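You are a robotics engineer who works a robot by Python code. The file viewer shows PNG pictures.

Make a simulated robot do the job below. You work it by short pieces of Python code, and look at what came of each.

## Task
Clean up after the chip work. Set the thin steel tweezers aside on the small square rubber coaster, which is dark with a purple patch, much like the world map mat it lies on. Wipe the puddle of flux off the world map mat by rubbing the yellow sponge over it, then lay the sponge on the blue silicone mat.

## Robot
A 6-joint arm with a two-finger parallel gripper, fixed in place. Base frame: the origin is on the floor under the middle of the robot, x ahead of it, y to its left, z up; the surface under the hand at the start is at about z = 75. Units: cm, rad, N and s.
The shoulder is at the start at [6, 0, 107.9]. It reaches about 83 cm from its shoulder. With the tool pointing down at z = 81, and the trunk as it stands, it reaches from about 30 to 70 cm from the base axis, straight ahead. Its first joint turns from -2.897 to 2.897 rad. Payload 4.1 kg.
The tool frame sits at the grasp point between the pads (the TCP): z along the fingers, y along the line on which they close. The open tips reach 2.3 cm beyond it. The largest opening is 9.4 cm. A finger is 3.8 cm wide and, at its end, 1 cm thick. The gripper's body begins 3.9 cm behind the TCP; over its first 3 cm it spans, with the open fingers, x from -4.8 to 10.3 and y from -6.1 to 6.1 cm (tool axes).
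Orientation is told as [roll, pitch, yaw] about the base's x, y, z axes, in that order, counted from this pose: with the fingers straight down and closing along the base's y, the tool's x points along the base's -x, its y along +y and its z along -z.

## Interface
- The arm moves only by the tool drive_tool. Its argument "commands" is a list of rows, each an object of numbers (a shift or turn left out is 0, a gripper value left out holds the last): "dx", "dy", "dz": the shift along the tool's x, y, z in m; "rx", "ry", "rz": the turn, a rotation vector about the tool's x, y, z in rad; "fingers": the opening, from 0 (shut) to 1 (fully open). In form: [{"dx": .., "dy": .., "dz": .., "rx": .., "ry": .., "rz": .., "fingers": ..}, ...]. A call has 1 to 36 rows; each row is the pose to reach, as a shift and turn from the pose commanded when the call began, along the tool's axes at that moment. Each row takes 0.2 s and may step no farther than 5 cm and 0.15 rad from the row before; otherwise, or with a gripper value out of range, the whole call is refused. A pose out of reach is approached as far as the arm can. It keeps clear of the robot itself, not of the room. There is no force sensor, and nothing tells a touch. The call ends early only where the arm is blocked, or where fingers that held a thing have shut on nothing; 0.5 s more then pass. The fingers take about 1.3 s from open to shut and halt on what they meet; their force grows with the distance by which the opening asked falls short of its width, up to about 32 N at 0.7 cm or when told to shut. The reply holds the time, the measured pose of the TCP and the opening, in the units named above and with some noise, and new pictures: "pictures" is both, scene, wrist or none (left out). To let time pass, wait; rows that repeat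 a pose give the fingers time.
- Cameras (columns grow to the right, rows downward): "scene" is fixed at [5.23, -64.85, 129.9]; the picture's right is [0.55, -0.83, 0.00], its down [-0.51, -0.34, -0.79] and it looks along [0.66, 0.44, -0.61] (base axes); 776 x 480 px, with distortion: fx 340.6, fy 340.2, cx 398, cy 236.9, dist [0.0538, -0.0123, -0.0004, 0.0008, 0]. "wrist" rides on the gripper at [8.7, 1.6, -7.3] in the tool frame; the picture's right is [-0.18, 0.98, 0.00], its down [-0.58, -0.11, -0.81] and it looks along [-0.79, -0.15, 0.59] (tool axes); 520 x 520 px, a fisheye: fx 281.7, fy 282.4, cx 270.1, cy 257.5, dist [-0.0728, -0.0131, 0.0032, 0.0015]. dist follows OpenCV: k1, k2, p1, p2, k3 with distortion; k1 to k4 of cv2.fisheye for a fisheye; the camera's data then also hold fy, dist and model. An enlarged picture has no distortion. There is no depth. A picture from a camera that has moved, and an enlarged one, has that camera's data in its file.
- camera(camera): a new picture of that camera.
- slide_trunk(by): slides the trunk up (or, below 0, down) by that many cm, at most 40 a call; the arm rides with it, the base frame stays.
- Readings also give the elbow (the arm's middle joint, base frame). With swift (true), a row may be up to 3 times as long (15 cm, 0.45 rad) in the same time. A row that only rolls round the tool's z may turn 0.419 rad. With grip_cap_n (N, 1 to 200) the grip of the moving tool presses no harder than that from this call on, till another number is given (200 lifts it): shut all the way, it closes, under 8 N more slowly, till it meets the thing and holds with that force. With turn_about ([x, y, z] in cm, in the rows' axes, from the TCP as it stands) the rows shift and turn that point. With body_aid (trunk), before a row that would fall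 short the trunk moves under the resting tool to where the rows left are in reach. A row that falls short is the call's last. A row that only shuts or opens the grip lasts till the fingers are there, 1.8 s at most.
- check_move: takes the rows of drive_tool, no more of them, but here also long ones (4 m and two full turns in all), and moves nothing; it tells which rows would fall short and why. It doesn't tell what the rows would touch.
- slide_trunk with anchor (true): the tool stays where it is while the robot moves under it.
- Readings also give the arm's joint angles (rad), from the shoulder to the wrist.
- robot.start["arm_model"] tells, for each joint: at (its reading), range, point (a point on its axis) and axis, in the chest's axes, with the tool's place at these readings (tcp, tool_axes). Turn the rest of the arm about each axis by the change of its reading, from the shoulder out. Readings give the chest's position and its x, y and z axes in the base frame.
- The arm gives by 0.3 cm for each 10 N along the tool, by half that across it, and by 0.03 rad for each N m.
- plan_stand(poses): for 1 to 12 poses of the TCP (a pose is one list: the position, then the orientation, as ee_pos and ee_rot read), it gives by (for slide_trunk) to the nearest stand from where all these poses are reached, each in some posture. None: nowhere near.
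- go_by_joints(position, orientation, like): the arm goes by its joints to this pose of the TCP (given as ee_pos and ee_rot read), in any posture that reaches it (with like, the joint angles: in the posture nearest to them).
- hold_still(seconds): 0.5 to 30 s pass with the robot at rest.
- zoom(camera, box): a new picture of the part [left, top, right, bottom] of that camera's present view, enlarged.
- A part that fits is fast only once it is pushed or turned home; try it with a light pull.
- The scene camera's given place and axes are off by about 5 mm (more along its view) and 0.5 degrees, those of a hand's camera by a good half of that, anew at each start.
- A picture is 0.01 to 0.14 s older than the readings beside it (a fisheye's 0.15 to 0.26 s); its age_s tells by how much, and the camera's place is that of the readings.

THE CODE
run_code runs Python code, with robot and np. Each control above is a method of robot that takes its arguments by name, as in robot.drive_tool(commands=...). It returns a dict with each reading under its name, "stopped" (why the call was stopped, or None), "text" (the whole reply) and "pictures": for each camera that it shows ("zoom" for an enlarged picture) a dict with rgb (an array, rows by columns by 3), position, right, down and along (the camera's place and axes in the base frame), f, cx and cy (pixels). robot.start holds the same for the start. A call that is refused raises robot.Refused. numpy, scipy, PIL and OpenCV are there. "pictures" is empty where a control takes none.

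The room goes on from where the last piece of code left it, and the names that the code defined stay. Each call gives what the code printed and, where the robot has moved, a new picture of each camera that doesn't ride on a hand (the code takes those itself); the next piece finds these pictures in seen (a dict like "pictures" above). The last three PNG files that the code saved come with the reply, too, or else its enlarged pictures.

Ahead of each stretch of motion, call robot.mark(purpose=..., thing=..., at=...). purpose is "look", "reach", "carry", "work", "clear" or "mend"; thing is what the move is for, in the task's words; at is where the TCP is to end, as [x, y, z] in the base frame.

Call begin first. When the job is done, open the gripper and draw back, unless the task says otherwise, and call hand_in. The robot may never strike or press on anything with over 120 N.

Request:
begin()

```text
The code runs in /workdir/runs/start0.
clock: 0.0
ee_pos: [41.92, -22.53, 98.69]
ee_rot: [0.001, -0.001, 0.002]
width: 9.39
joint angles: [0.557, 0.367, 0.0, 1.915, 0.0, 0.86, -0.557]
elbow: [18.19, -7.72, 135.87]
trunk travel left (down, up): [-50.9, 8.1]
chest position: [-0.0, -0.03, 107.79]
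chest axes: [[1.0, -0.0002, 0.0], [0.0002, 1.0, 0.0], [0.0, 0.0, 1.0]]
at 0 s; pictures: scene
```

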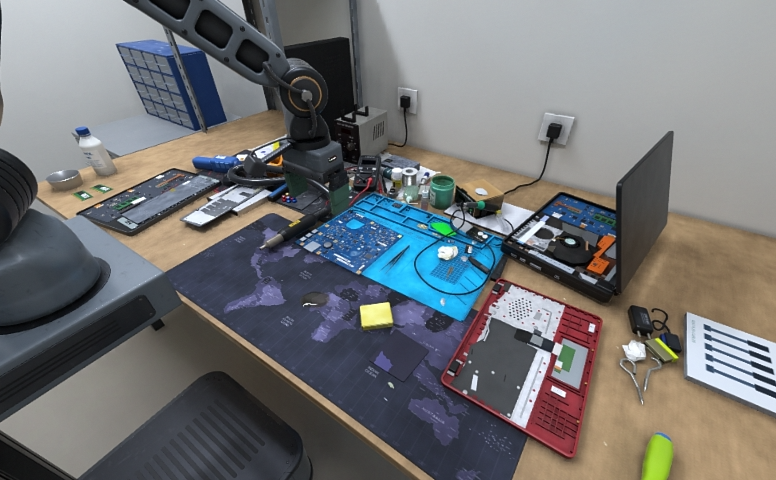

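```python
from PIL import Image
print(robot.start.keys())
print({k:v for k,v in robot.start.items() if k not in('pictures',)})
p=robot.start['pictures']['scene']
print({k:v for k,v in p.items() if k!='rgb'})
Z={}
def zoom(name,cam,box):
    r=robot.zoom(camera=cam,box=box)
    z=r['pictures']['zoom']; Z[name]=z
    Image.fromarray(z['rgb']).save(name+'.png')
    print(name,z['rgb'].shape,{k:v for k,v in z.items() if k!='rgb'})
    return z
zoom('a','scene',[280,180,520,400])
zoom('b','scene',[360,225,440,295])
r=robot.camera(camera='wrist'); w0=r['pictures']['wrist']
Image.fromarray(w0['rgb']).save('w0.png')
print({k:v for k,v in w0.items() if k!='rgb'})
```

```text
dict_keys(['stopped', 'text', 'clock', 'ee_pos', 'ee_rot', 'width', 'joint angles', 'elbow', 'trunk travel left (down, up)', 'chest position', 'chest axes', 'pictures', 'arm_model'])
{'stopped': None, 'text': 'clock: 0.0\nee_pos: [41.92, -22.53, 98.69]\nee_rot: [0.001, -0.001, 0.002]\nwidth: 9.39\njoint angles: [0.557, 0.367, 0.0, 1.915, 0.0, 0.86, -0.557]\nelbow: [18.19, -7.72, 135.87]\ntrunk travel left (down, up): [-50.9, 8.1]\nchest position: [-0.0, -0.03, 107.79]\nchest axes: [[1.0, -0.0002, 0.0], [0.0002, 1.0, 0.0], [0.0, 0.0, 1.0]]', 'clock': 0.0, 'ee_pos': [41.92, -22.53, 98.69], 'ee_rot': [0.001, -0.001, 0.002], 'width': 9.39, 'joint angles': [0.557, 0.367, 0.0, 1.915, 0.0, 0.86, -0.557], 'elbow': [18.19, -7.72, 135.87], 'trunk travel left (down, up)': [-50.9, 8.1], 'chest position': [-0.0, -0.03, 107.79], 'chest axes': [[1.0, -0.0002, 0.0], [0.0002, 1.0, 0.0], [0.0, 0.0, 1.0]], 'arm_model': {'at': [0.55746, 0.36722, 0.0, 1.91428, -0.00017, 0.86027, -0.55728], 'range': [[-2.86234, 2.86234], [-1.46608, 2.05949], [0.0, 0.0], [0.03491, 2.56563], [-2.86234, 2.86234], [-2.00713, 2.00713], [-3.00197, 3.00197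]], 'point': [[6.0, 0.0, -16.08], [6.0, 0.0, 0.01], [8.85, -1.78, 8.75], [18.38, -7.72, 27.84], [27.32, -13.29, 23.56], [42.05, -22.48, 8.62], [42.05, -22.48, 1.62]], 'axis': [[0.0, 0.0, -1.0], [0.5291, 0.8486, 0.0], [0.0, 0.0, 0.0], [0.5291, 0.8486, 0.0], [0.6432, -0.401, -0.6523], [0.529, 0.8486, -0.0001], [-0.0001, 0.0, -1.0]], 'slides': [False, False, False, False, False, False, False], 'tcp': [42.05, -22.48, -9.08], 'tool_axes': [[-1.0, 0.0002, 0.0001], [0.0002, 1.0, 0.0], [-0.0001, 0.0, -1.0]]}}
{'position': array([  5.23, -64.85, 129.9 ]), 'right': array([ 0.5505, -0.8349,  0.    ]), 'down': array([-0.5113, -0.3371, -0.7905]), 'along': array([ 0.66  ,  0.4352, -0.6124]), 'f': 340.6, 'cx': 398.0, 'cy': 236.9, 'fy': 340.2, 'dist': array([ 0.0538, -0.0123, -0.0004,  0.0008,  0.    ]), 'model': 'radial', 'age_s': 0.099}
a (481, 776, 3) {'position': array([  5.23, -64.85, 129.9 ]), 'right': array([ 0.5505, -0.8349,  0.    ]), 'down': array([-0.5113, -0.3371, -0.7905]), 'along': array([ 0.66  ,  0.4352, -0.6124]), 'f': 750.1, 'cx': 383.9, 'cy': 125.1, 'age_s': 0.099}
b (481, 776, 3) {'position': array([  5.23, -64.85, 129.9 ]), 'right': array([ 0.5505, -0.8349,  0.    ]), 'down': array([-0.5113, -0.3371, -0.7905]), 'along': array([ 0.66  ,  0.4352, -0.6124]), 'f': 2338.8, 'cx': 374.3, 'cy': 81.8, 'age_s': 0.099}
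{'position': array([ 33.45, -20.83, 106.14]), 'right': array([ 1.841e-01,  9.829e-01, -9.000e-04]), 'down': array([ 0.583 , -0.1084,  0.8053]), 'along': array([ 0.7913, -0.1488, -0.593 ]), 'f': 281.7, 'cx': 270.1, 'cy': 257.5, 'fy': 282.4, 'dist': array([-0.0728, -0.0131,  0.0032,  0.0015]), 'model': 'fisheye', 'age_s': 0.181}
at 0 s; pictures: a.png, b.png, w0.png
```

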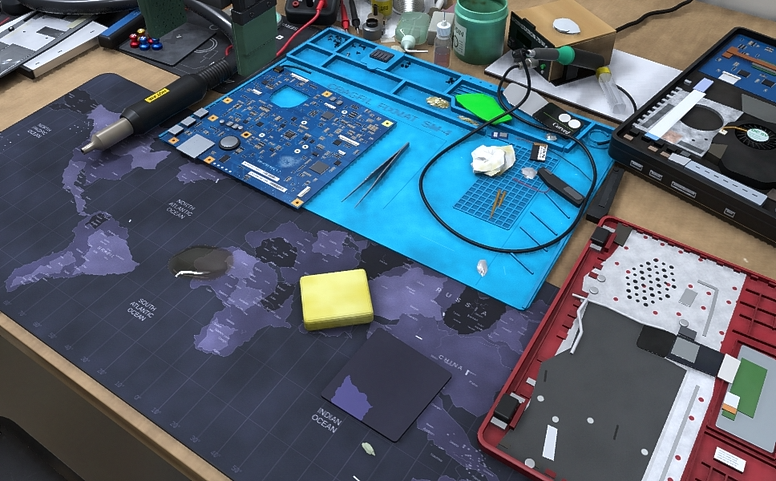

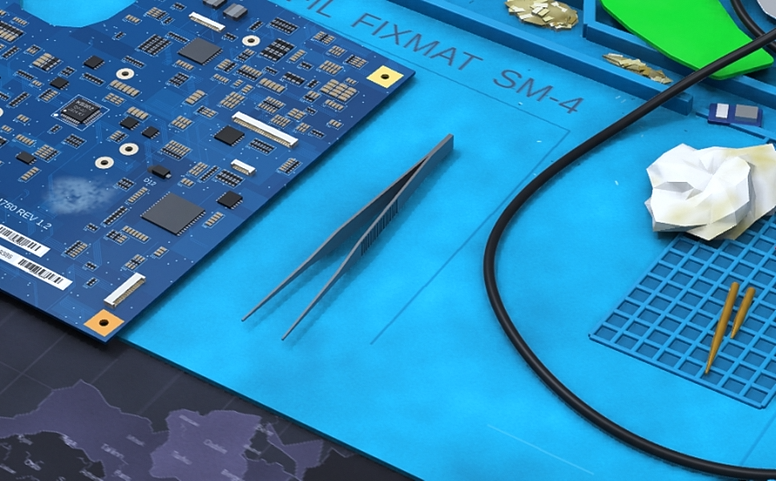

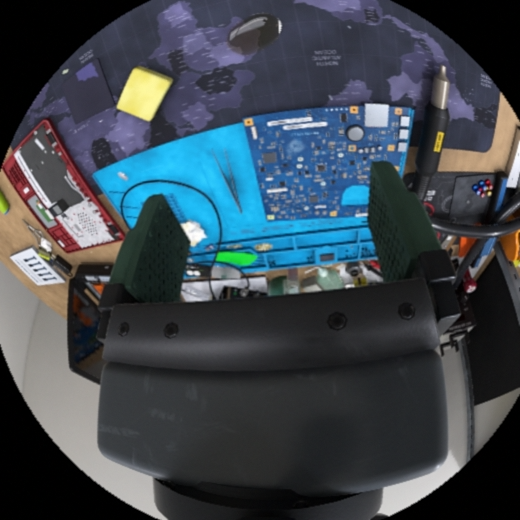

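```python
zoom('wt','wrist',[190,135,280,225])
zoom('ws','wrist',[55,40,185,140])
zoom('ss','scene',[340,290,440,390])
```

```text
wt (520, 520, 3) {'position': array([ 33.45, -20.83, 106.14]), 'right': array([ 1.841e-01,  9.829e-01, -9.000e-04]), 'down': array([ 0.583 , -0.1084,  0.8053]), 'along': array([ 0.7913, -0.1488, -0.593 ]), 'f': 1389.3, 'cx': 456.4, 'cy': 680.6, 'age_s': 0.181}
ws (520, 520, 3) {'position': array([ 33.45, -20.83, 106.14]), 'right': array([ 1.841e-01,  9.829e-01, -9.000e-04]), 'down': array([ 0.583 , -0.1084,  0.8053]), 'along': array([ 0.7913, -0.1488, -0.593 ]), 'f': 288.3, 'cx': 618.0, 'cy': 618.0, 'age_s': 0.181}
ss (481, 776, 3) {'position': array([  5.23, -64.85, 129.9 ]), 'right': array([ 0.5505, -0.8349,  0.    ]), 'down': array([-0.5113, -0.3371, -0.7905]), 'along': array([ 0.66  ,  0.4352, -0.6124]), 'f': 1659.0, 'cx': 426.9, 'cy': -258.4, 'age_s': 0.099}
at 0 s; pictures: wt.png, ws.png, ss.png
```

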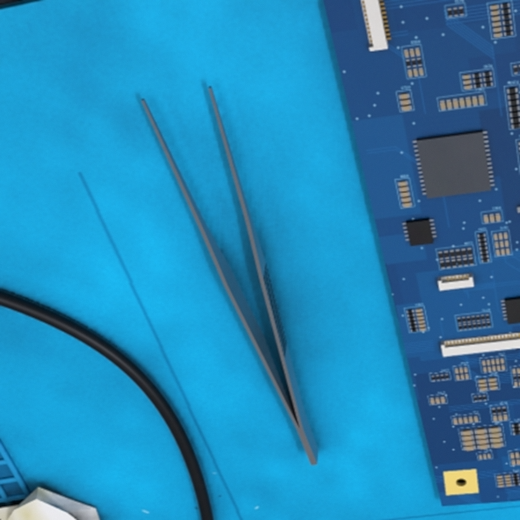

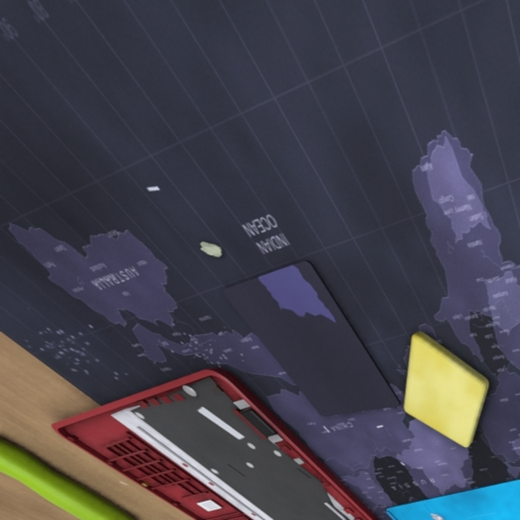

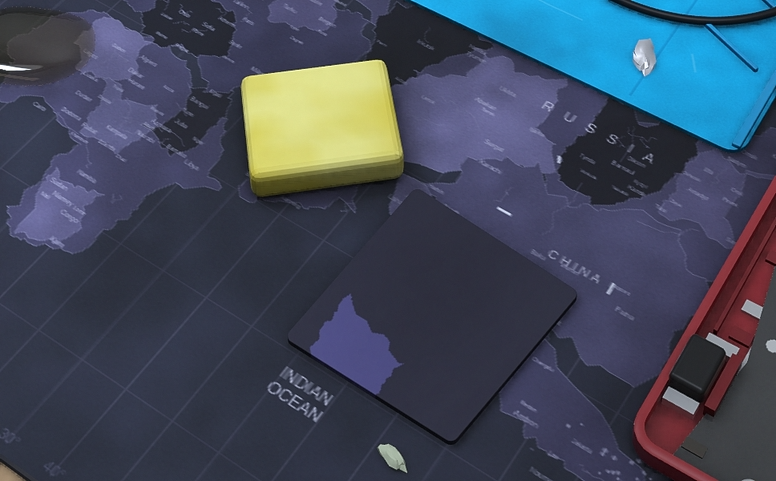

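```python
import cv2
np.set_printoptions(precision=2,suppress=True)
def ray(c,u,v):
    if c.get('model')=='fisheye':
        K=np.array([[c['f'],0,c['cx']],[0,c['fy'],c['cy']],[0,0,1]])
        x,y=cv2.fisheye.undistortPoints(np.array([[[u,v]]],float),K,np.array(c['dist'],float))[0,0]
    elif c.get('model')=='radial':
        K=np.array([[c['f'],0,c['cx']],[0,c['fy'],c['cy']],[0,0,1]])
        x,y=cv2.undistortPoints(np.array([[[u,v]]],float),K,np.array(c['dist'],float))[0,0]
    else:
        x=(u-c['cx'])/c['f']; y=(v-c['cy'])/c.get('fy',c['f'])
    d=x*np.array(c['right'])+y*np.array(c['down'])+np.array(c['along'])
    return np.array(c['position'],float),d/np.linalg.norm(d)
def onz(c,u,v,z):
    o,d=ray(c,u,v); return o+d*(z-o[2])/d[2]
def tri(*obs):
    A=np.zeros((3,3));b=np.zeros(3);R=[]
    for c,u,v in obs:
        o,d=ray(c,u,v);M=np.eye(3)-np.outer(d,d);A+=M;b+=M@o;R.append((o,M))
    p=np.linalg.solve(A,b)
    return p,[round(float(np.linalg.norm(M@(p-o))),2) for o,M in R]
def proj(c,P):
    P=np.atleast_2d(np.array(P,float))-np.array(c['position'])
    Q=np.stack([P@np.array(c['right']),P@np.array(c['down']),P@np.array(c['along'])],1)
    K=np.array([[c['f'],0,c['cx']],[0,c.get('fy',c['f']),c['cy']],[0,0,1]])
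    if c.get('model')=='fisheye':
        r=np.hypot(Q[:,0],Q[:,1]);th=np.arctan2(r,Q[:,2]);k=c['dist']
        td=th*(1+k[0]*th**2+k[1]*th**4+k[2]*th**6+k[3]*th**8)
        return np.stack([K[0,0]*td*Q[:,0]/r+K[0,2],K[1,1]*td*Q[:,1]/r+K[1,2]],1)
    x=Q[:,0]/Q[:,2];y=Q[:,1]/Q[:,2]
    if c.get('model')=='radial':
        k1,k2,p1,p2,k3=c['dist'];r2=x*x+y*y;s=1+k1*r2+k2*r2**2+k3*r2**3
        x,y=x*s+2*p1*x*y+p2*(r2+2*x*x),y*s+p1*(r2+2*y*y)+2*p2*x*y
    return np.stack([K[0,0]*x+K[0,2],K[1,1]*y+K[1,2]],1)
def ortho(c,x0,x1,y0,y1,z,s=20,grid=True):
    # picture: up = +x, left = +y
    xs=np.arange(x1,x0,-1/s);ys=np.arange(y1,y0,-1/s)
    X,Y=np.meshgrid(xs,ys,indexing='ij')
    uv=proj(c,np.stack([X.ravel(),Y.ravel(),np.full(X.size,z)],1)).astype(np.float32)
    im=cv2.remap(c['rgb'],uv[:,0].reshape(X.shape),uv[:,1].reshape(X.shape),cv2.INTER_CUBIC)
    if grid:
        for x in range(int(np.ceil(x0/5))*5,int(x1)+1,5):
            r=int((x1-x)*s);cv2.line(im,(0,r),(12,r),(255,255,255),1);cv2.putText(im,str(x),(14,r+4),0,0.4,(255,255,0),1)
            for y in range(int(np.ceil(y0/5))*5,int(y1)+1,5):
                cv2.drawMarker(im,(int((y1-y)*s),r),(255,255,255),cv2.MARKER_CROSS,5,1)
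        for y in range(int(np.ceil(y0/5))*5,int(y1)+1,5):
            q=int((y1-y)*s);cv2.putText(im,str(y),(q-12,12),0,0.4,(255,255,0),1)
    return im
b,wt,ws,ss=Z['b'],Z['wt'],Z['ws'],Z['ss']
print('tipL',tri((b,243,320),(wt,210,87)))
print('tipR',tri((b,282,339),(wt,142,99)))
print('end',tri((b,451,135),(wt,314,463)))
print('line end',tri((b,372,343),(wt,80,173)))
print('pcb hole',tri((b,385,76),(wt,461,482)))
print('coaster',tri((ss,288,340),(ws,311,260)))
print('chip',tri((ss,392,458),(ws,211,249)))
print('white',tri((ss,504,211),(ws,380,427)))
print('sponge',tri((ss,251,177),(ws,414,333)),tri((ss,402,155),(ws,404,406)),tri((ss,383,60),(ws,470,447)),tri((ss,243,76),(ws,487,377)))
sc=robot.start['pictures']['scene']
Image.fromarray(ortho(Z['a'],15,70,-65,-5,75.3,16)).save('o1.png')
Image.fromarray(ortho(w0,15,70,-65,-5,75.3,16)).save('o2.png')
```

```text
tipL (array([ 50.14, -29.87,  75.75]), [0.15, 0.15])
tipR (array([ 50.09, -31.52,  75.81]), [0.13, 0.13])
end (array([ 62.17, -30.62,  75.94]), [0.08, 0.08])
line end (array([ 51.9 , -33.89,  75.42]), [0.13, 0.13])
pcb hole (array([ 64.12, -26.45,  75.62]), [0.09, 0.09])
coaster (array([ 31.13, -41.47,  75.35]), [0.2, 0.2])
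chip (array([ 29.5 , -47.29,  75.51]), [0.12, 0.12])
white (array([ 40.45, -45.19,  75.33]), [0.08, 0.08])
sponge (array([ 35.39, -36.56,  76.69]), [0.17, 0.17]) (array([ 39.36, -40.88,  76.68]), [0.31, 0.31]) (array([ 43.39, -37.32,  76.35]), [0.17, 0.17]) (array([ 39.05, -32.91,  76.48]), [0.48, 0.48])
at 0 s; pictures: o1.png, o2.png
```

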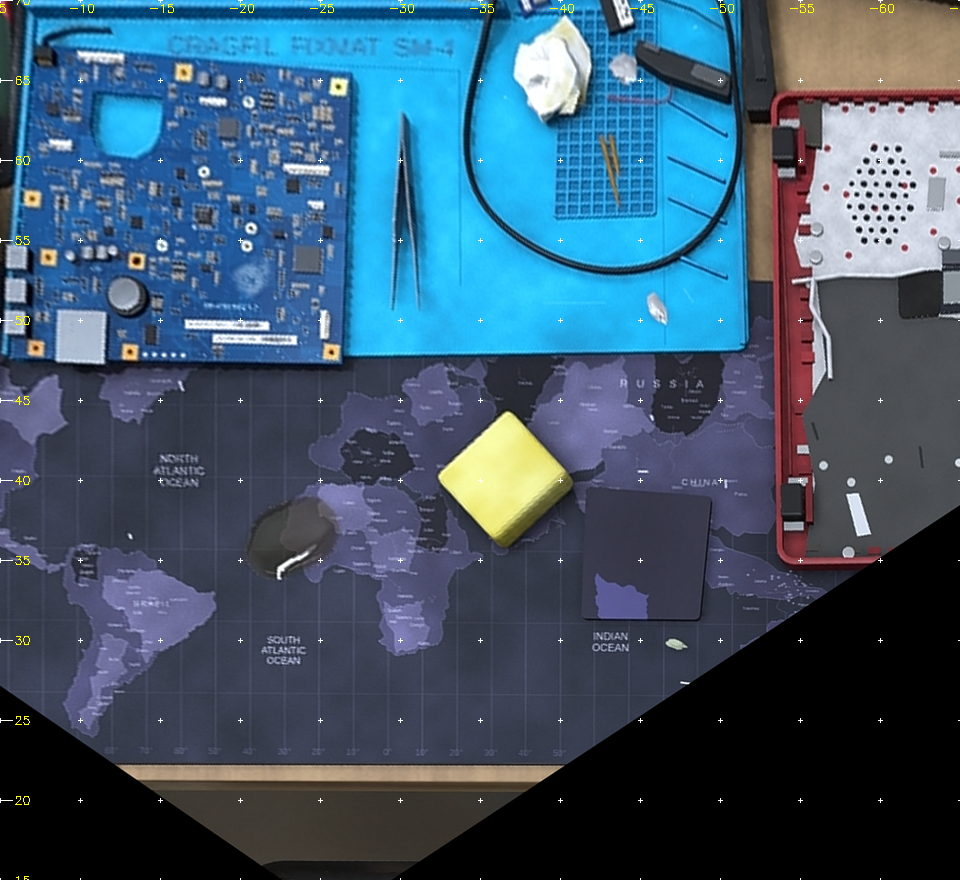

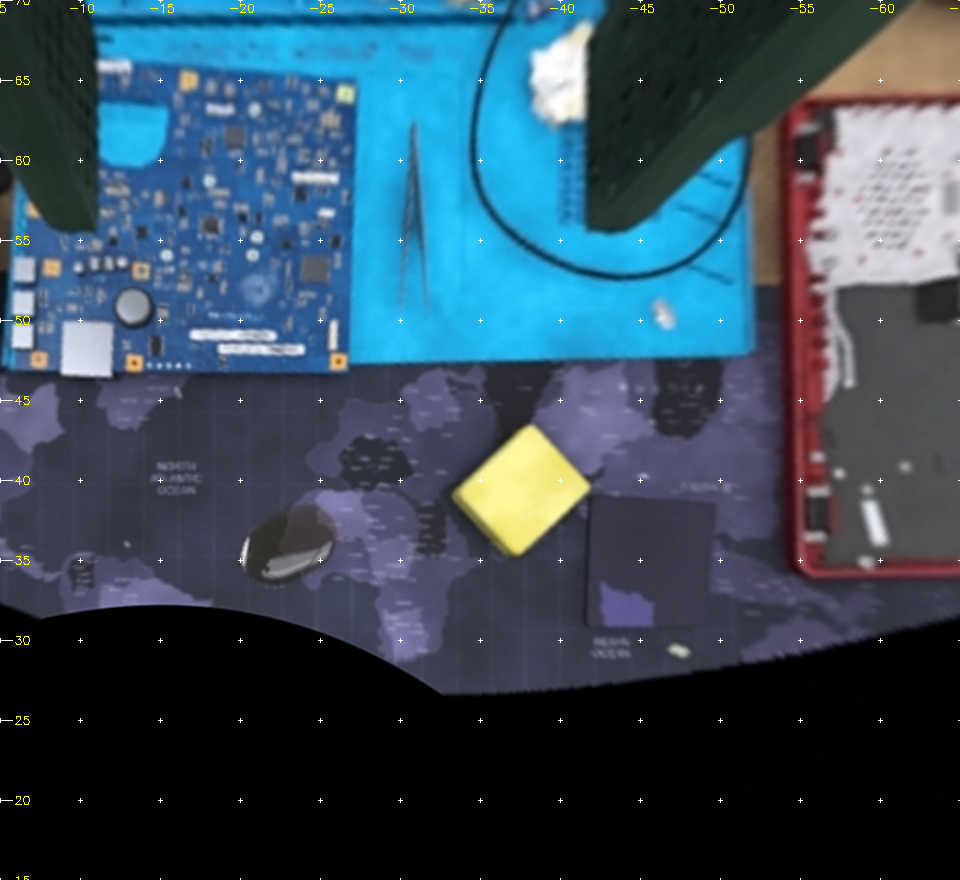

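```python
zoom('g','scene',[270,130,370,230])
zoom('p','scene',[285,275,345,320])
zoom('t','scene',[378,243,414,277])
```

```text
g (481, 776, 3) {'position': array([  5.23, -64.85, 129.9 ]), 'right': array([ 0.55, -0.83,  0.  ]), 'down': array([-0.51, -0.34, -0.79]), 'along': array([ 0.66,  0.44, -0.61]), 'f': 1645.7, 'cx': 762.7, 'cy': 513.9, 'age_s': 0.099}
p (481, 776, 3) {'position': array([  5.23, -64.85, 129.9 ]), 'right': array([ 0.55, -0.83,  0.  ]), 'down': array([-0.51, -0.34, -0.79]), 'along': array([ 0.66,  0.44, -0.61]), 'f': 3646.9, 'cx': 1272.4, 'cy': -406.1, 'age_s': 0.099}
t (481, 776, 3) {'position': array([  5.23, -64.85, 129.9 ]), 'right': array([ 0.55, -0.83,  0.  ]), 'down': array([-0.51, -0.34, -0.79]), 'along': array([ 0.66,  0.44, -0.61]), 'f': 4814.2, 'cx': 416.5, 'cy': -86.6, 'age_s': 0.099}
at 0 s; pictures: g.png, p.png, t.png
```

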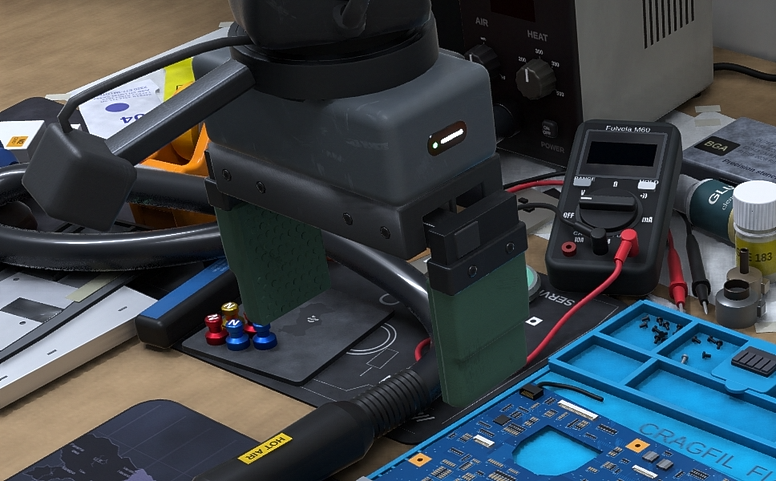

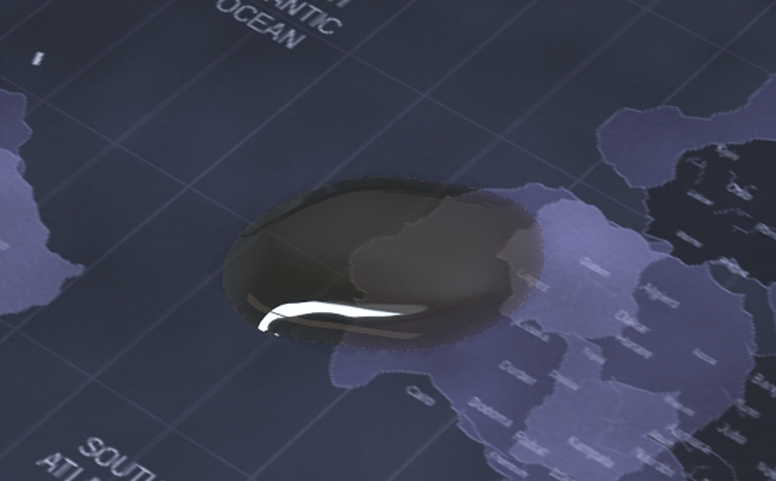

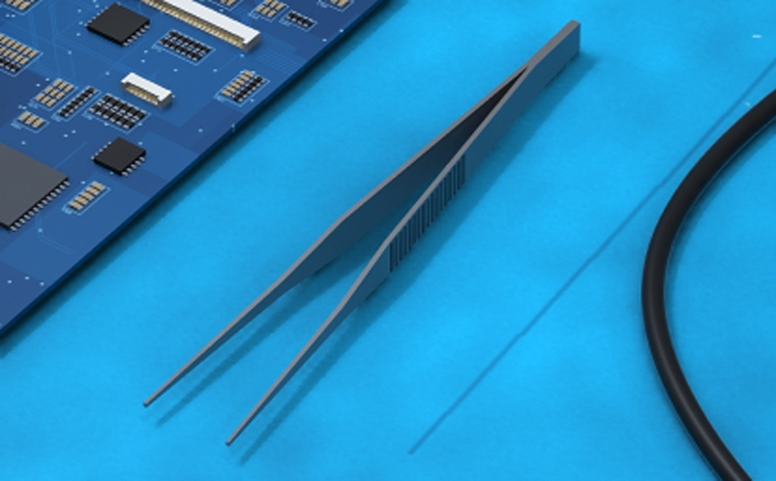

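```python
from scipy.spatial.transform import Rotation as Rot
from scipy.interpolate import PchipInterpolator
R0=np.diag([-1.,1,-1])
def Ryaw(y): return Rot.from_euler('z',y).as_matrix()@R0
cmd={'p':np.array([42.0,-22.51,98.70]),'yaw':0.0,'w':9.4}
def rows_of(poses):
    R=Ryaw(cmd['yaw']);rows=[]
    for q in poses:
        d=R.T@(np.array(q[:3])-cmd['p'])/100
        rv=Rot.from_matrix(R.T@Ryaw(q[3])).as_rotvec()
        rows.append(dict(dx=float(d[0]),dy=float(d[1]),dz=float(d[2]),rx=float(rv[0]),ry=float(rv[1]),rz=float(rv[2]),fingers=float(np.clip(q[4]/9.4,0,1))))
    return rows
def cur(): return np.r_[cmd['p'],cmd['yaw'],cmd['w']]
def drive(poses,**kw):
    r=robot.drive_tool(commands=rows_of(poses),**kw)
    q=poses[-1];cmd['p']=np.array(q[:3],float);cmd['yaw']=float(q[3]);cmd['w']=float(q[4])
    print('n',len(poses),'cmd',cur(),'| pos',r['ee_pos'],'rot',r['ee_rot'],'w',r['width'],'stopped',r['stopped'],'t',r['clock'])
    return r
def bez(ctrl,v=3.5,wv=0.12,nmin=3):
    # smooth Bezier from the current pose over control poses, eased in and out
    from math import comb
    C=np.array([cur()]+[np.array(c,float) for c in ctrl]);n=len(C)-1
    t=np.linspace(0,1,400)
    B=sum(comb(n,i)*(t**i*(1-t)**(n-i))[:,None]*C[i] for i in range(n+1))
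    dl=np.maximum(np.linalg.norm(np.diff(B[:,:3],axis=0),axis=1)/v,np.abs(np.diff(B[:,3]))/wv)+1e-9
    s=np.r_[0,np.cumsum(dl)]
    N=max(nmin,int(np.ceil(s[-1]*1.5)))
    u=np.arange(1,N+1)/N;e=(3*u**2-2*u**3)*s[-1]
    return [np.array([np.interp(x,s,B[:,k]) for k in range(5)]) for x in e]
t=Z['t']
print(tri((t,146,404),(wt,210,87)),tri((t,229,443),(wt,142,99)),tri((t,576,22),(wt,314,463)))
print('ribs',onz(t,391,242,76.25),onz(t,465,155,76.2))
P=bez([[52,-27.5,96,0,4.5],[58.2,-30.65,90,0.005,3.2],[58.2,-30.65,82.5,0.005,3.2]])
print(np.array(P))
print(robot.check_move(commands=rows_of(P+[[58.2,-30.65,77.9,0.005,3.2]]))['text'])
print(robot.plan_stand(poses=[[58.2,-30.65,77.9,0,0,0],[36.5,-47,78,0,0,-0.83],[39.3,-37,78,0,0,-0.83],[36,-23,78,0,0,-0.83],[32,-19,78,0,0,-0.83],[51.5,-32,78,0,0,-1.57]])['text'])
```

```text
(array([ 50.14, -29.87,  75.74]), [0.14, 0.14]) (array([ 50.12, -31.53,  75.77]), [0.14, 0.14]) (array([ 62.2 , -30.63,  75.92]), [0.09, 0.09])
ribs [ 55.32 -31.31  76.25] [ 57.93 -31.1   76.2 ]
[[ 42.45 -22.73  98.58   0.     9.18]
 [ 43.68 -23.35  98.2    0.     8.59]
 [ 45.52 -24.27  97.56   0.     7.75]
 [ 47.77 -25.39  96.58   0.     6.77]
 [ 50.22 -26.63  95.24   0.     5.78]
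 [ 52.66 -27.85  93.48   0.     4.87]
 [ 54.83 -28.95  91.34   0.     4.14]
 [ 56.52 -29.8   88.93   0.     3.63]
 [ 57.57 -30.33  86.51   0.     3.35]
 [ 58.06 -30.58  84.43   0.     3.23]
 [ 58.19 -30.65  83.02   0.     3.2 ]
 [ 58.2  -30.65  82.5    0.01   3.2 ]]
every row is in reach
by: -10.0
at 0 s; pictures: scene
```

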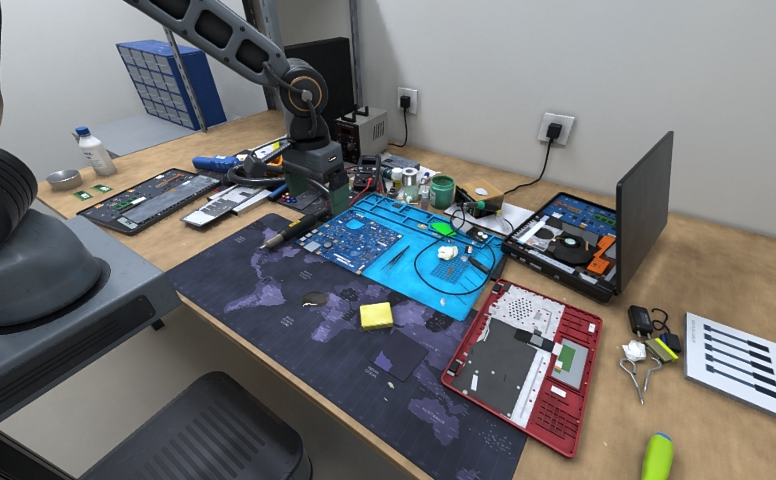

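```python
S=[[58.2,-30.65,77.9,0,0,0],[36.5,-47,78,0,0,-0.83],[39.3,-37,78,0,0,-0.83],[36,-23,78,0,0,-0.83],[32,-19,78,0,0,-0.83],[51.5,-32,78,0,0,-1.57]]
for s in S:
    print(s,robot.plan_stand(poses=[s])['text'])
print(robot.check_move(commands=rows_of([[s[0],s[1],s[2],s[5],3] for s in S]))['text'])
```

```text
[58.2, -30.65, 77.9, 0, 0, 0] by: -10.0
[36.5, -47, 78, 0, 0, -0.83] by: -10.0
[39.3, -37, 78, 0, 0, -0.83] by: 0.0
[36, -23, 78, 0, 0, -0.83] by: 0.0
[32, -19, 78, 0, 0, -0.83] by: 0.0
[51.5, -32, 78, 0, 0, -1.57] by: -10.0
every row is in reach
at 0 s; pictures: scene
```

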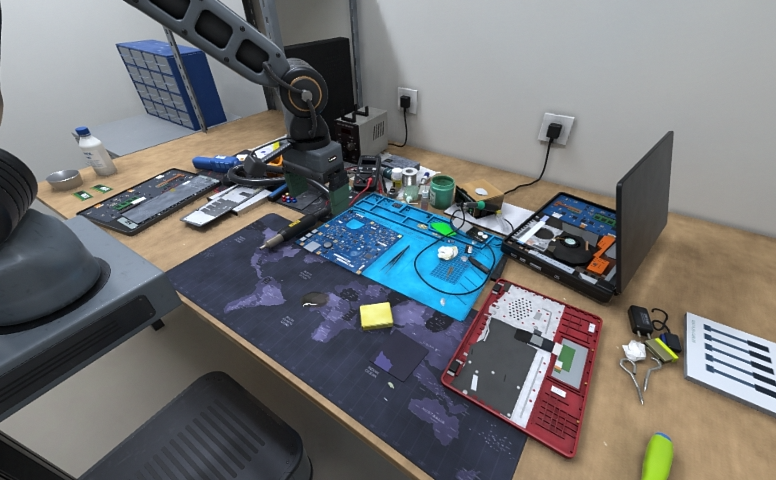

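```python
robot.mark(purpose='reach',thing='thin steel tweezers',at=[58.2,-30.65,77.95])
r=drive(P,pictures='wrist'); print(r['text'])
w1=r['pictures']['wrist']; Image.fromarray(w1['rgb']).save('w1.png')
uv=proj(w1,[[50.1,-30.7,75.8],[62.2,-30.6,76]]);print(uv)
c=uv.mean(0);h=np.abs(uv[1]-uv[0]).max()/2+25
zoom('wt1','wrist',[int(c[0]-h),max(0,int(c[1]-h)),int(c[0]+h),int(c[1]+h)])
zoom('s1','scene',[365,210,440,280])
```

```text
n 12 cmd [ 58.2  -30.65  82.5    0.01   3.2 ] | pos [58.37, -30.54, 82.41] rot [0.001, 0.004, 0.007] w 3.32 stopped None t 2.9
clock: 2.9
ee_pos: [58.37, -30.54, 82.41]
ee_rot: [0.001, 0.004, 0.007]
width: 3.32
joint angles: [0.529, 1.206, 0.0, 0.948, 0.0, 0.995, -0.536]
elbow: [32.2, -15.1, 115.68]
joints allow a turn about the tool's z of: [3.491, -2.443]
trunk travel left (down, up): [-50.9, 8.1]
chest position: [0.01, -0.03, 107.79]
chest axes: [[1.0, 0.0, -0.0001], [0.0, 1.0, 0.0], [0.0001, 0.0, 1.0]]
[[234.45  26.95]
 [278.18 202.89]]
wt1 (520, 520, 3) {'position': array([ 49.58, -28.93,  89.94]), 'right': array([0.18, 0.98, 0.  ]), 'down': array([ 0.59, -0.11,  0.8 ]), 'along': array([ 0.79, -0.14, -0.6 ]), 'f': 185.0, 'cx': 396.5, 'cy': 396.5, 'age_s': 0.189}
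s1 (481, 776, 3) {'position': array([  5.23, -64.85, 129.9 ]), 'right': array([ 0.55, -0.83,  0.  ]), 'down': array([-0.51, -0.34, -0.79]), 'along': array([ 0.66,  0.44, -0.61]), 'f': 2338.8, 'cx': 357.0, 'cy': 185.0, 'age_s': 0.107}
at 3 s; pictures: scene, w1.png, wt1.png, s1.png
```

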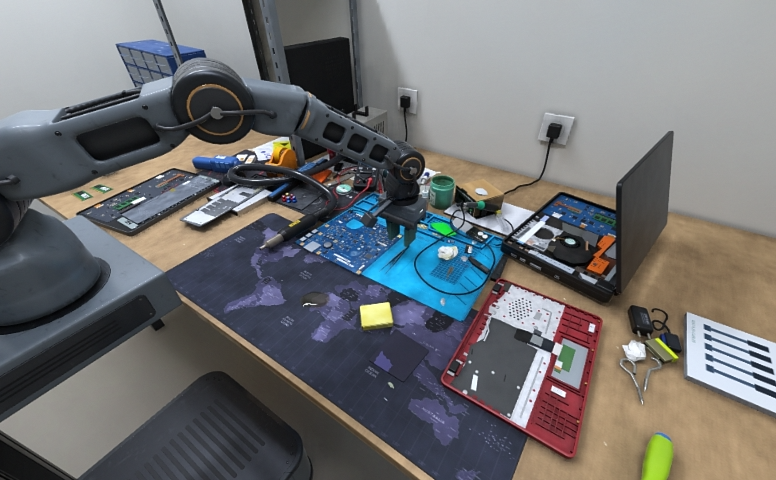

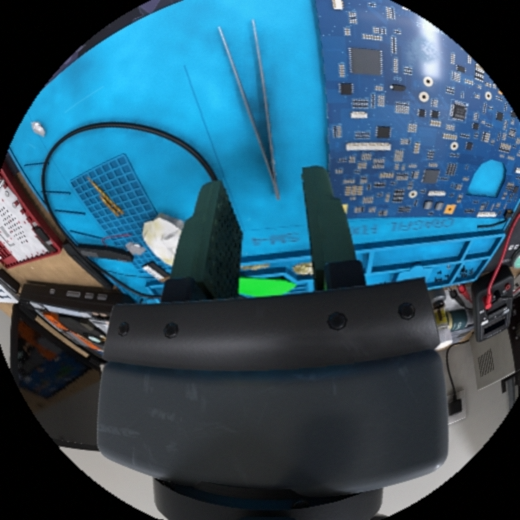

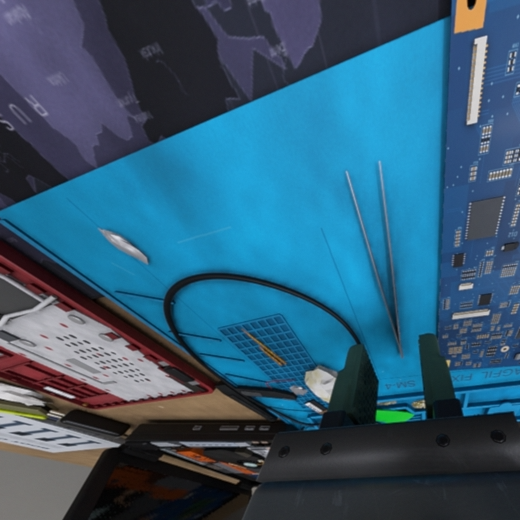

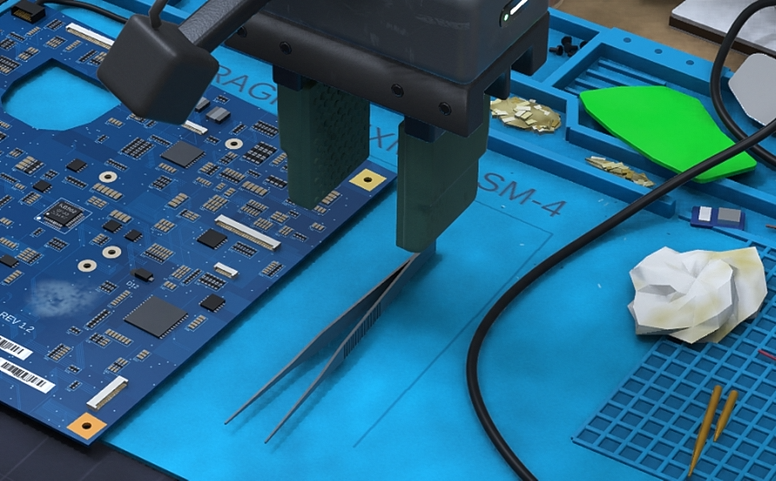

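```python
r1=r
zoom('wt2','wrist',[195,115,355,245])
wt1=Z['wt1'];s1=Z['s1']
for n,o in dict(tipL=[(t,146,404),(wt,210,87),(wt1,380,162)],tipR=[(t,229,443),(wt,142,99),(wt1,346.5,171)],end=[(t,576,22),(wt,314,463),(wt1,401,355)],line=[(t,410,452),(wt,80,173),(wt1,322,228)]).items():
    print(n,tri(*o),tri(*o[1:]),tri(o[0],o[2]))
def Rof(rot): return Rot.from_euler('xyz',rot).as_matrix()@R0
def fingerpts(r):
    R=Rof(r['ee_rot']);p=np.array(r['ee_pos']);w=r['width']/2
    return np.array([p+R@np.array([x,s*(w+y),2.3]) for s in(-1,1) for x,y in((-1.9,0),(1.9,0),(1.9,1),(-1.9,1))])
def overlay(c,pts,name,k=2):
    im=cv2.resize(c['rgb'],None,fx=k,fy=k,interpolation=cv2.INTER_CUBIC)
    im=(255*(im/255.)**0.7).astype(np.uint8)
    for u,v in proj(c,pts): cv2.circle(im,(int((u+.5)*k),int((v+.5)*k)),3,(255,0,0),-1)
    Image.fromarray(im).save(name)
overlay(s1,fingerpts(r1),'ov1.png');overlay(Z['wt2'],fingerpts(r1),'ov2.png');overlay(Z['g'],fingerpts(robot.start),'ov3.png')
```

```text
wt2 (520, 520, 3) {'position': array([ 49.58, -28.93,  89.94]), 'right': array([0.18, 0.98, 0.  ]), 'down': array([ 0.59, -0.11,  0.8 ]), 'along': array([ 0.79, -0.14, -0.6 ]), 'f': 782.7, 'cx': 242.6, 'cy': 509.2, 'age_s': 0.189}
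tipL (array([ 49.99, -29.83,  75.88]), [0.23, 0.09, 0.15]) (array([ 49.87, -29.74,  75.95]), [0.01, 0.01]) (array([ 49.99, -29.87,  75.98]), [0.19, 0.19])
tipR (array([ 49.98, -31.49,  75.88]), [0.23, 0.08, 0.16]) (array([ 49.85, -31.39,  75.99]), [0.01, 0.01]) (array([ 49.98, -31.52,  75.97]), [0.19, 0.19])
end (array([ 62.02, -30.63,  75.89]), [0.24, 0.07, 0.3]) (array([ 61.49, -30.51,  76.3 ]), [0.18, 0.18]) (array([ 61.93, -30.67,  75.94]), [0.27, 0.27])
line (array([ 51.76, -33.83,  75.48]), [0.21, 0.04, 0.17]) (array([ 51.59, -33.68,  75.7 ]), [0.04, 0.04]) (array([ 51.77, -33.84,  75.51]), [0.19, 0.19])
at 3 s; pictures: ov1.png, ov2.png, ov3.png
```

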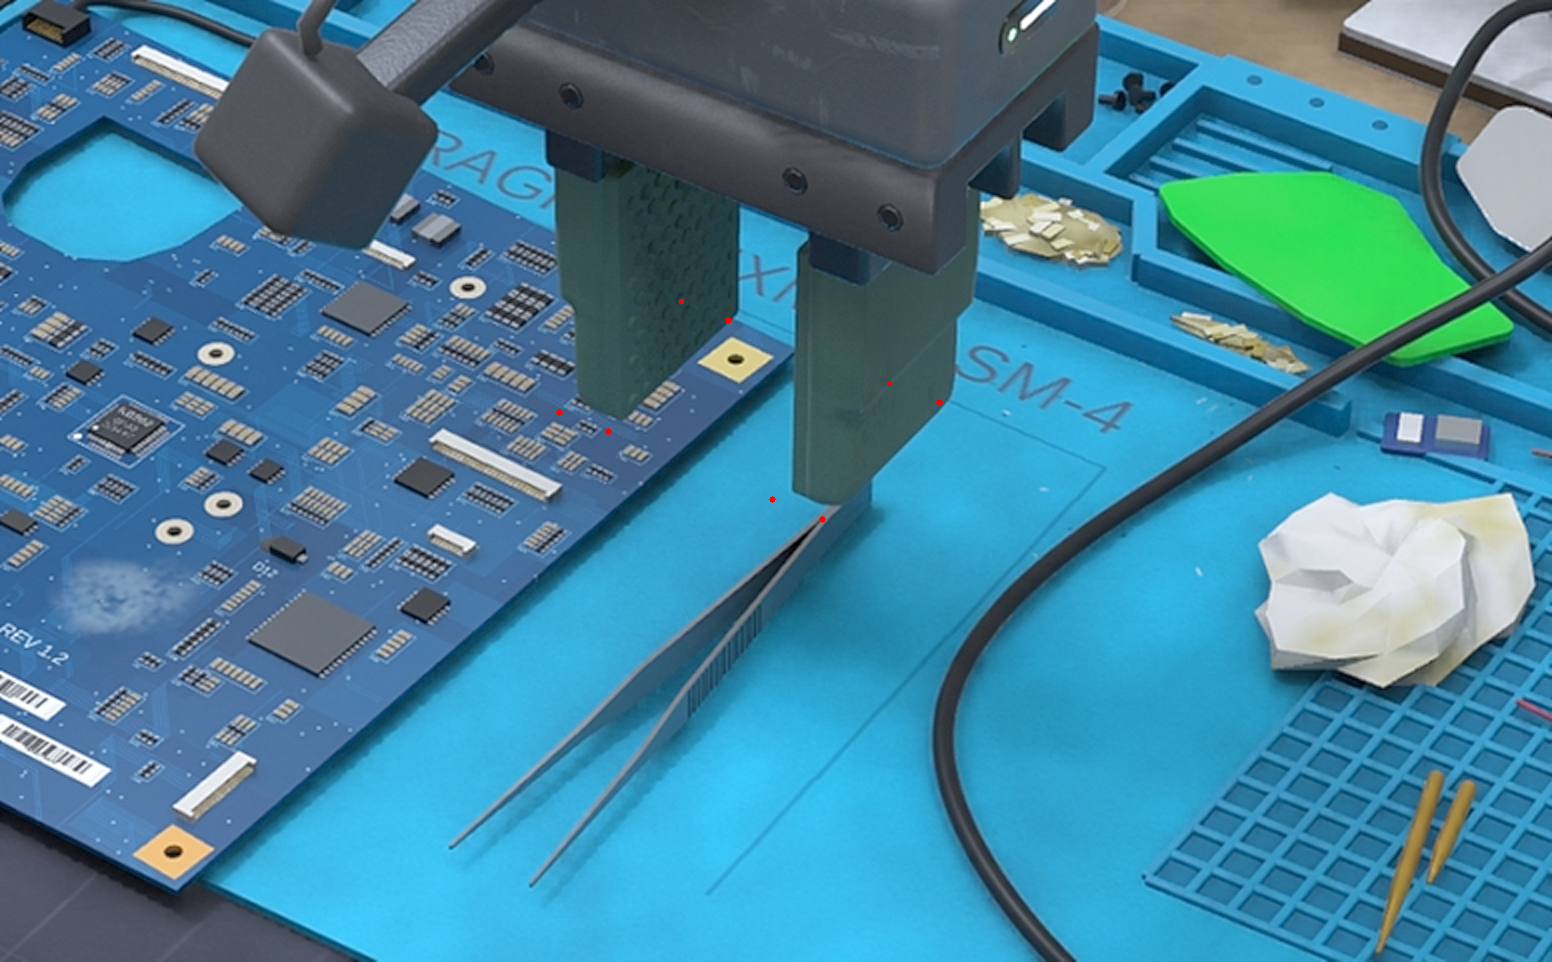

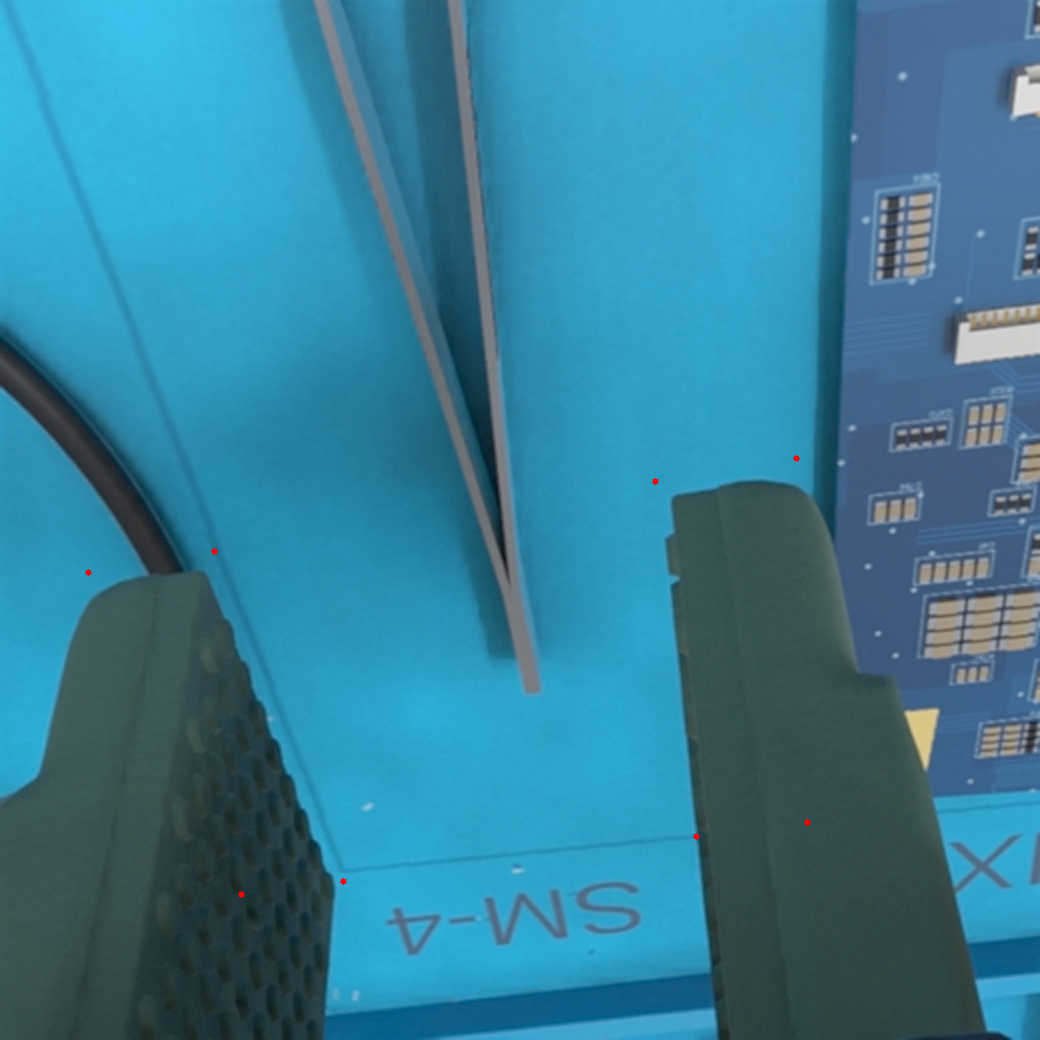

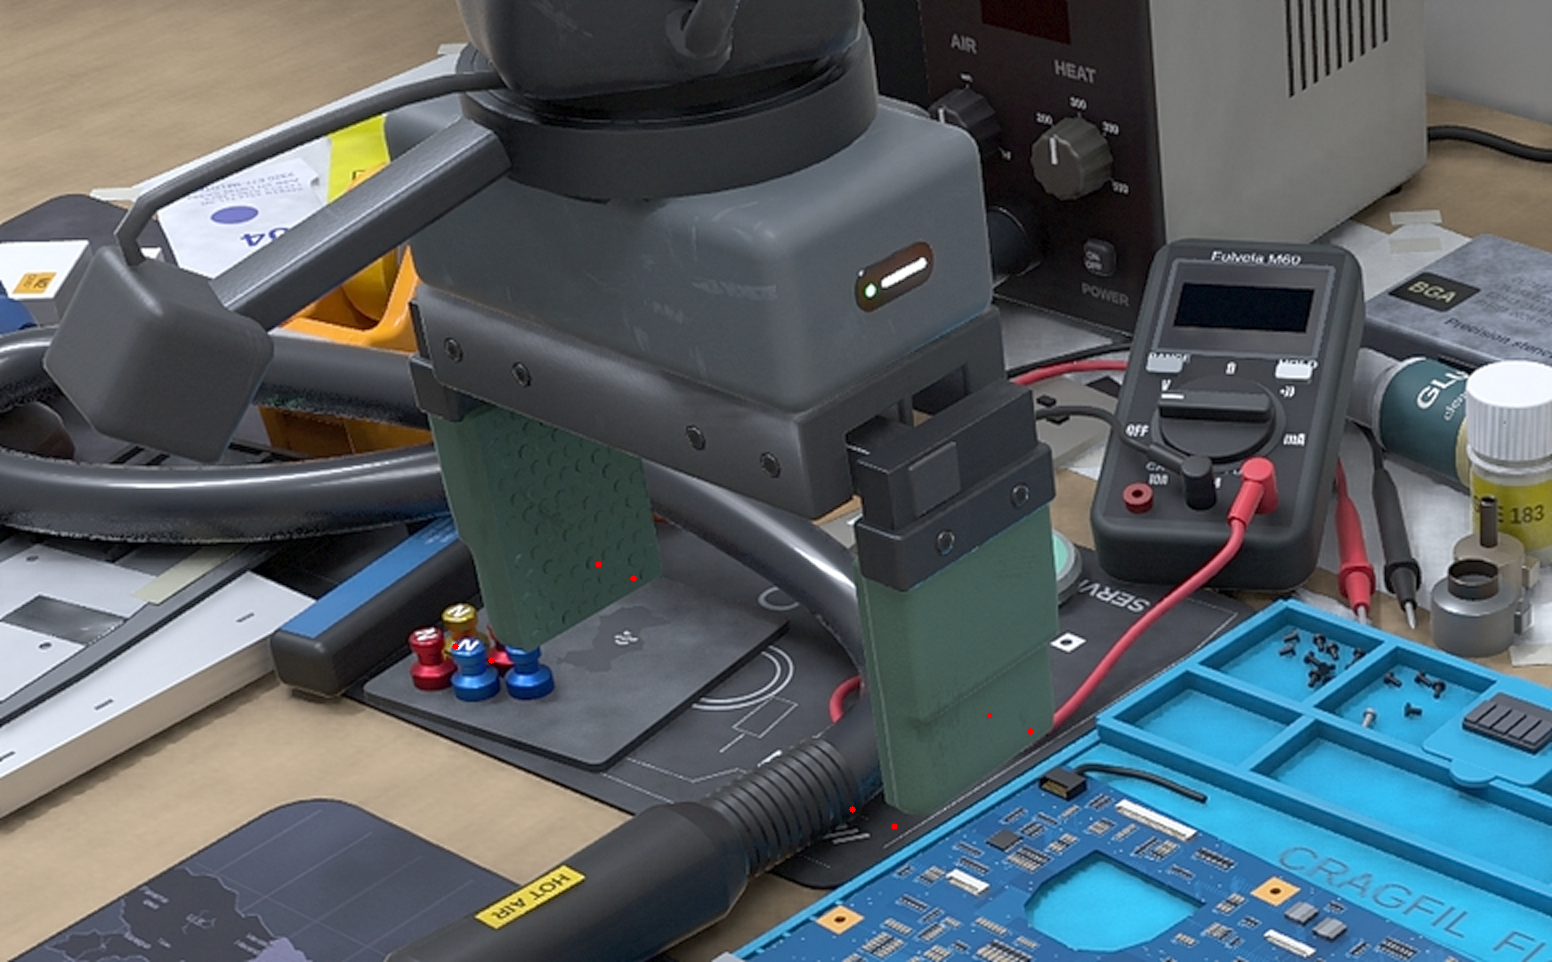

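```python
from scipy.optimize import least_squares
def qzoom(cam,box): return robot.zoom(camera=cam,box=box)['pictures']['zoom']
wp1=qzoom('wrist',[310,60,450,220]); sp=qzoom('scene',[315,205,410,280])
def gray(im): return cv2.cvtColor(im,cv2.COLOR_RGB2GRAY)
def patch(c,P,h,s):
    im=ortho(c,P[0]-h,P[0]+h,P[1]-h,P[1]+h,P[2],s,grid=False)
    uv=proj(c,[[P[0]+a*h,P[1]+b_*h,P[2]] for a in(-1,1) for b_ in(-1,1)]);H,W=c['rgb'].shape[:2]
    if (uv<0).any() or (uv[:,0]>W-1).any() or (uv[:,1]>H-1).any(): return None
    return cv2.GaussianBlur(gray(im).astype(np.float32),(0,0),1.2)
def match(ref,c,P,h=0.8,m=1.0,s=30,thr=0.8):
    A=patch(ref,P,h,s);B=patch(c,P,h+m,s)
    if A is None or B is None or A.std()<3: return None
    M=cv2.matchTemplate(B,A,cv2.TM_CCOEFF_NORMED);i,j=np.unravel_index(M.argmax(),M.shape)
    if M[i,j]<thr or min(i,j)<1 or i>=M.shape[0]-1 or j>=M.shape[1]-1: return None
    di=0.5*(M[i-1,j]-M[i+1,j])/(M[i-1,j]-2*M[i,j]+M[i+1,j]);dj=0.5*(M[i,j-1]-M[i,j+1])/(M[i,j-1]-2*M[i,j]+M[i,j+1])
    Q=np.array([P[0]+m-(i+di)/s,P[1]+m-(j+dj)/s,P[2]])
    return proj(c,Q)[0]
poses={0:robot.start,1:r1}
tracks=[] # (label, P0, [(camkey, pic, u, v)])
def addgrid(label,xs,ys,z,ref,others,**kw):
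    for x in xs:
        for y in ys:
            Pn=np.array([x,y,z]);o=[('s',ref,*proj(ref,Pn)[0])]
            for k,cs in others:
                for c in cs:
                    uv=match(ref,c,Pn,**kw)
                    if uv is not None: o.append((k,c,*uv));break
            if len(o)==len(others)+1: tracks.append((label,Pn,o))
addgrid('pcb',np.arange(49,65,1.3),np.arange(-26.3,-16,1.3),75.75,sp,[(0,[wt,w0]),(1,[wp1,wt1])])
addgrid('mat',np.arange(29,47,1.5),np.arange(-52,-10,1.5),75.3,Z['a'],[(0,[ws,w0])],h=1.2,thr=0.9)
wt2=Z['wt2'];g=Z['g']
tracks+= [('tipL',np.array([50,-30,76.]),[('s',t,146,404),(0,wt,210,87),(1,wt1,380,162)]),
 ('tipR',np.array([50,-31.5,76.]),[('s',t,229,443),(0,wt,142,99),(1,wt1,346.5,171)]),
 ('end',np.array([62,-30.6,76.]),[('s',t,576,22),(0,wt,314,463),(1,wt2,266.3,345.7)]),
 ('line',np.array([52,-34,75.5]),[('s',t,410,452),(0,wt,80,173),(1,wt1,322,228)]),
 ('speck',np.array([62,-34,75.5]),[('s',s1,522,244.5),(1,wt2,183.5,403)]),
 ('lcorner',np.array([65,-34,75.5]),[('s',s1,552,233),(1,wt2,171,435.5)])]
# tool-frame points: prior, sigma, observations (camkey, pose id, pic, u, v)
w=1.66
tp=[([1.8,w,2.3],[.2,.05,.05],[('s',1,s1,312.5,210),(1,1,wt2,336,247.5)]),
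    ([1.8,-w,2.3],[.2,.05,.05],[('s',1,s1,396,245.5),(1,1,wt2,102,286)]),
    ([-1.8,w,2.3],[.2,.05,.05],[('s',1,s1,368.5,157)]),
    ([-1.8,-w,2.3],[.2,.05,.05],[(1,1,wt2,167,440)]),
    ([3,4.8,-5],[2,2,2],[('s',1,s1,242,31),('s',0,g,226,175),(1,1,w1,406.5,311)]),
    ([3,2.8,-5],[2,2,2],[('s',1,s1,285,47),('s',0,g,260,187),(1,1,w1,337,320.5)]),
    ([3,-2.8,-5],[2,2,2],[('s',1,s1,397,90),('s',0,g,347.5,218.5),(1,1,w1,171,330.5)]),
    ([3,-4.8,-5],[2,2,2],[('s',1,s1,444.5,108),('s',0,g,384.5,232),(1,1,w1,124,329)])]
from collections import Counter
print(Counter(x[0] for x in tracks))
def corr(c,k,x,pose=None):
    c=dict(c)
    if k=='s': dp=x[0:3];dR=Rot.from_rotvec(x[3:6]).as_matrix()
    else:
        R=Rof((pose or poses[k])['ee_rot']);dp=R@x[6:9];rv=R@x[9:12]
        if pose is None: dp=dp+x[12+6*k:15+6*k];rv=rv+x[15+6*k:18+6*k]
        dR=Rot.from_rotvec(rv).as_matrix()
    c['position']=np.array(c['position'])+dp
    for a in('right','down','along'): c[a]=dR@np.array(c[a])
    return c
pre=[[(k,*ray(c,u,v)) for k,c,u,v in o] for _,_,o in tracks]
def xf(x):
    T={'s':(x[0:3],Rot.from_rotvec(x[3:6]).as_matrix())}
    for k in poses:
        R=Rof(poses[k]['ee_rot']);T[k]=(R@x[6:9]+x[12+6*k:15+6*k],Rot.from_rotvec(R@x[9:12]+x[15+6*k:18+6*k]).as_matrix())
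    return T
def res(x,pts=False):
    T=xf(x);out=[x[0:3]/.4,x[3:6]/.006,x[6:9]/.2,x[9:12]/.004];PP=[]
    for k in poses: out+=[x[12+6*k:15+6*k]/.06,x[15+6*k:18+6*k]/.002]
    for o in pre:
        A=np.zeros((3,3));bb=np.zeros(3);L=[]
        for k,p_,d in o:
            p_=p_+T[k][0];d=T[k][1]@d;M=np.eye(3)-np.outer(d,d);A+=M;bb+=M@p_;L.append((M,p_))
        X=np.linalg.solve(A,bb);PP.append(X)
        e=np.concatenate([M@(X-p_)/.04 for M,p_ in L]);out.append(e/(1+e@e/4)**.5)
    TP=[]
    for pr,sg,o in tp:
        Wt=np.diag(1/np.array(sg)**2);A=Wt.copy();bb=Wt@pr;L=[]
        for k,j,c,u,v in o:
            p_,d=ray(c,u,v);p_=p_+T[k][0];d=T[k][1]@d
            R=Rof(poses[j]['ee_rot']);p_=R.T@(p_-np.array(poses[j]['ee_pos'])-x[12+6*j:15+6*j]);d=R.T@d
            M=np.eye(3)-np.outer(d,d);A+=M/.04**2;bb+=M@p_/.04**2;L.append((M,p_))
        X=np.linalg.solve(A,bb);TP.append(X);out.append((X-pr)/sg);out+=[M@(X-p_)/.04 for M,p_ in L]
    return (np.array(PP),np.array(TP)) if pts else np.concatenate(out)
sol=least_squares(res,np.zeros(24),x_scale=[.3]*3+[.005]*3+([.3]*3+[.005]*3)*3)
X=sol.x;print(np.round(X*np.tile([1,1,1,100,100,100],4),3).reshape(4,6),sol.cost)
PP,TP=res(X,True);print(TP)
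lab=np.array([x[0] for x in tracks])
for l in dict.fromkeys(lab):
    Q=PP[lab==l]
    print(l,Q[0] if len(Q)==1 else np.percentile(Q[:,2],[10,25,50,75,90]))
```

```text
Counter({'mat': 155, 'pcb': 14, 'tipL': 1, 'tipR': 1, 'end': 1, 'line': 1, 'speck': 1, 'lcorner': 1})
[[-0.31  0.06  0.36 -0.35  0.17  0.3 ]
 [-0.03  0.05  0.2   0.03 -0.32  0.22]
 [ 0.04 -0.05  0.    0.26  0.18  0.04]
 [-0.04  0.05 -0.01 -0.27 -0.26 -0.09]] 40.14234098523165
[[ 1.77  1.71  2.31]
 [ 1.78 -1.72  2.3 ]
 [-1.79  1.68  2.28]
 [-1.8  -1.69  2.29]
 [ 2.43  3.97 -4.66]
 [ 2.48  2.18 -4.7 ]
 [ 2.55 -2.18 -4.75]
 [ 2.56 -3.94 -4.75]]
pcb [75.57 75.81 75.85 75.89 75.95]
mat [75.11 75.12 75.14 75.18 75.25]
tipL [ 49.96 -29.71  75.72]
tipR [ 49.95 -31.37  75.74]
end [ 61.91 -30.51  75.98]
line [ 51.71 -33.7   75.37]
speck [ 64.   -33.03  75.37]
lcorner [ 65.12 -33.65  75.43]
at 3 s; pictures: 027_zoom.png, 028_zoom.png
```

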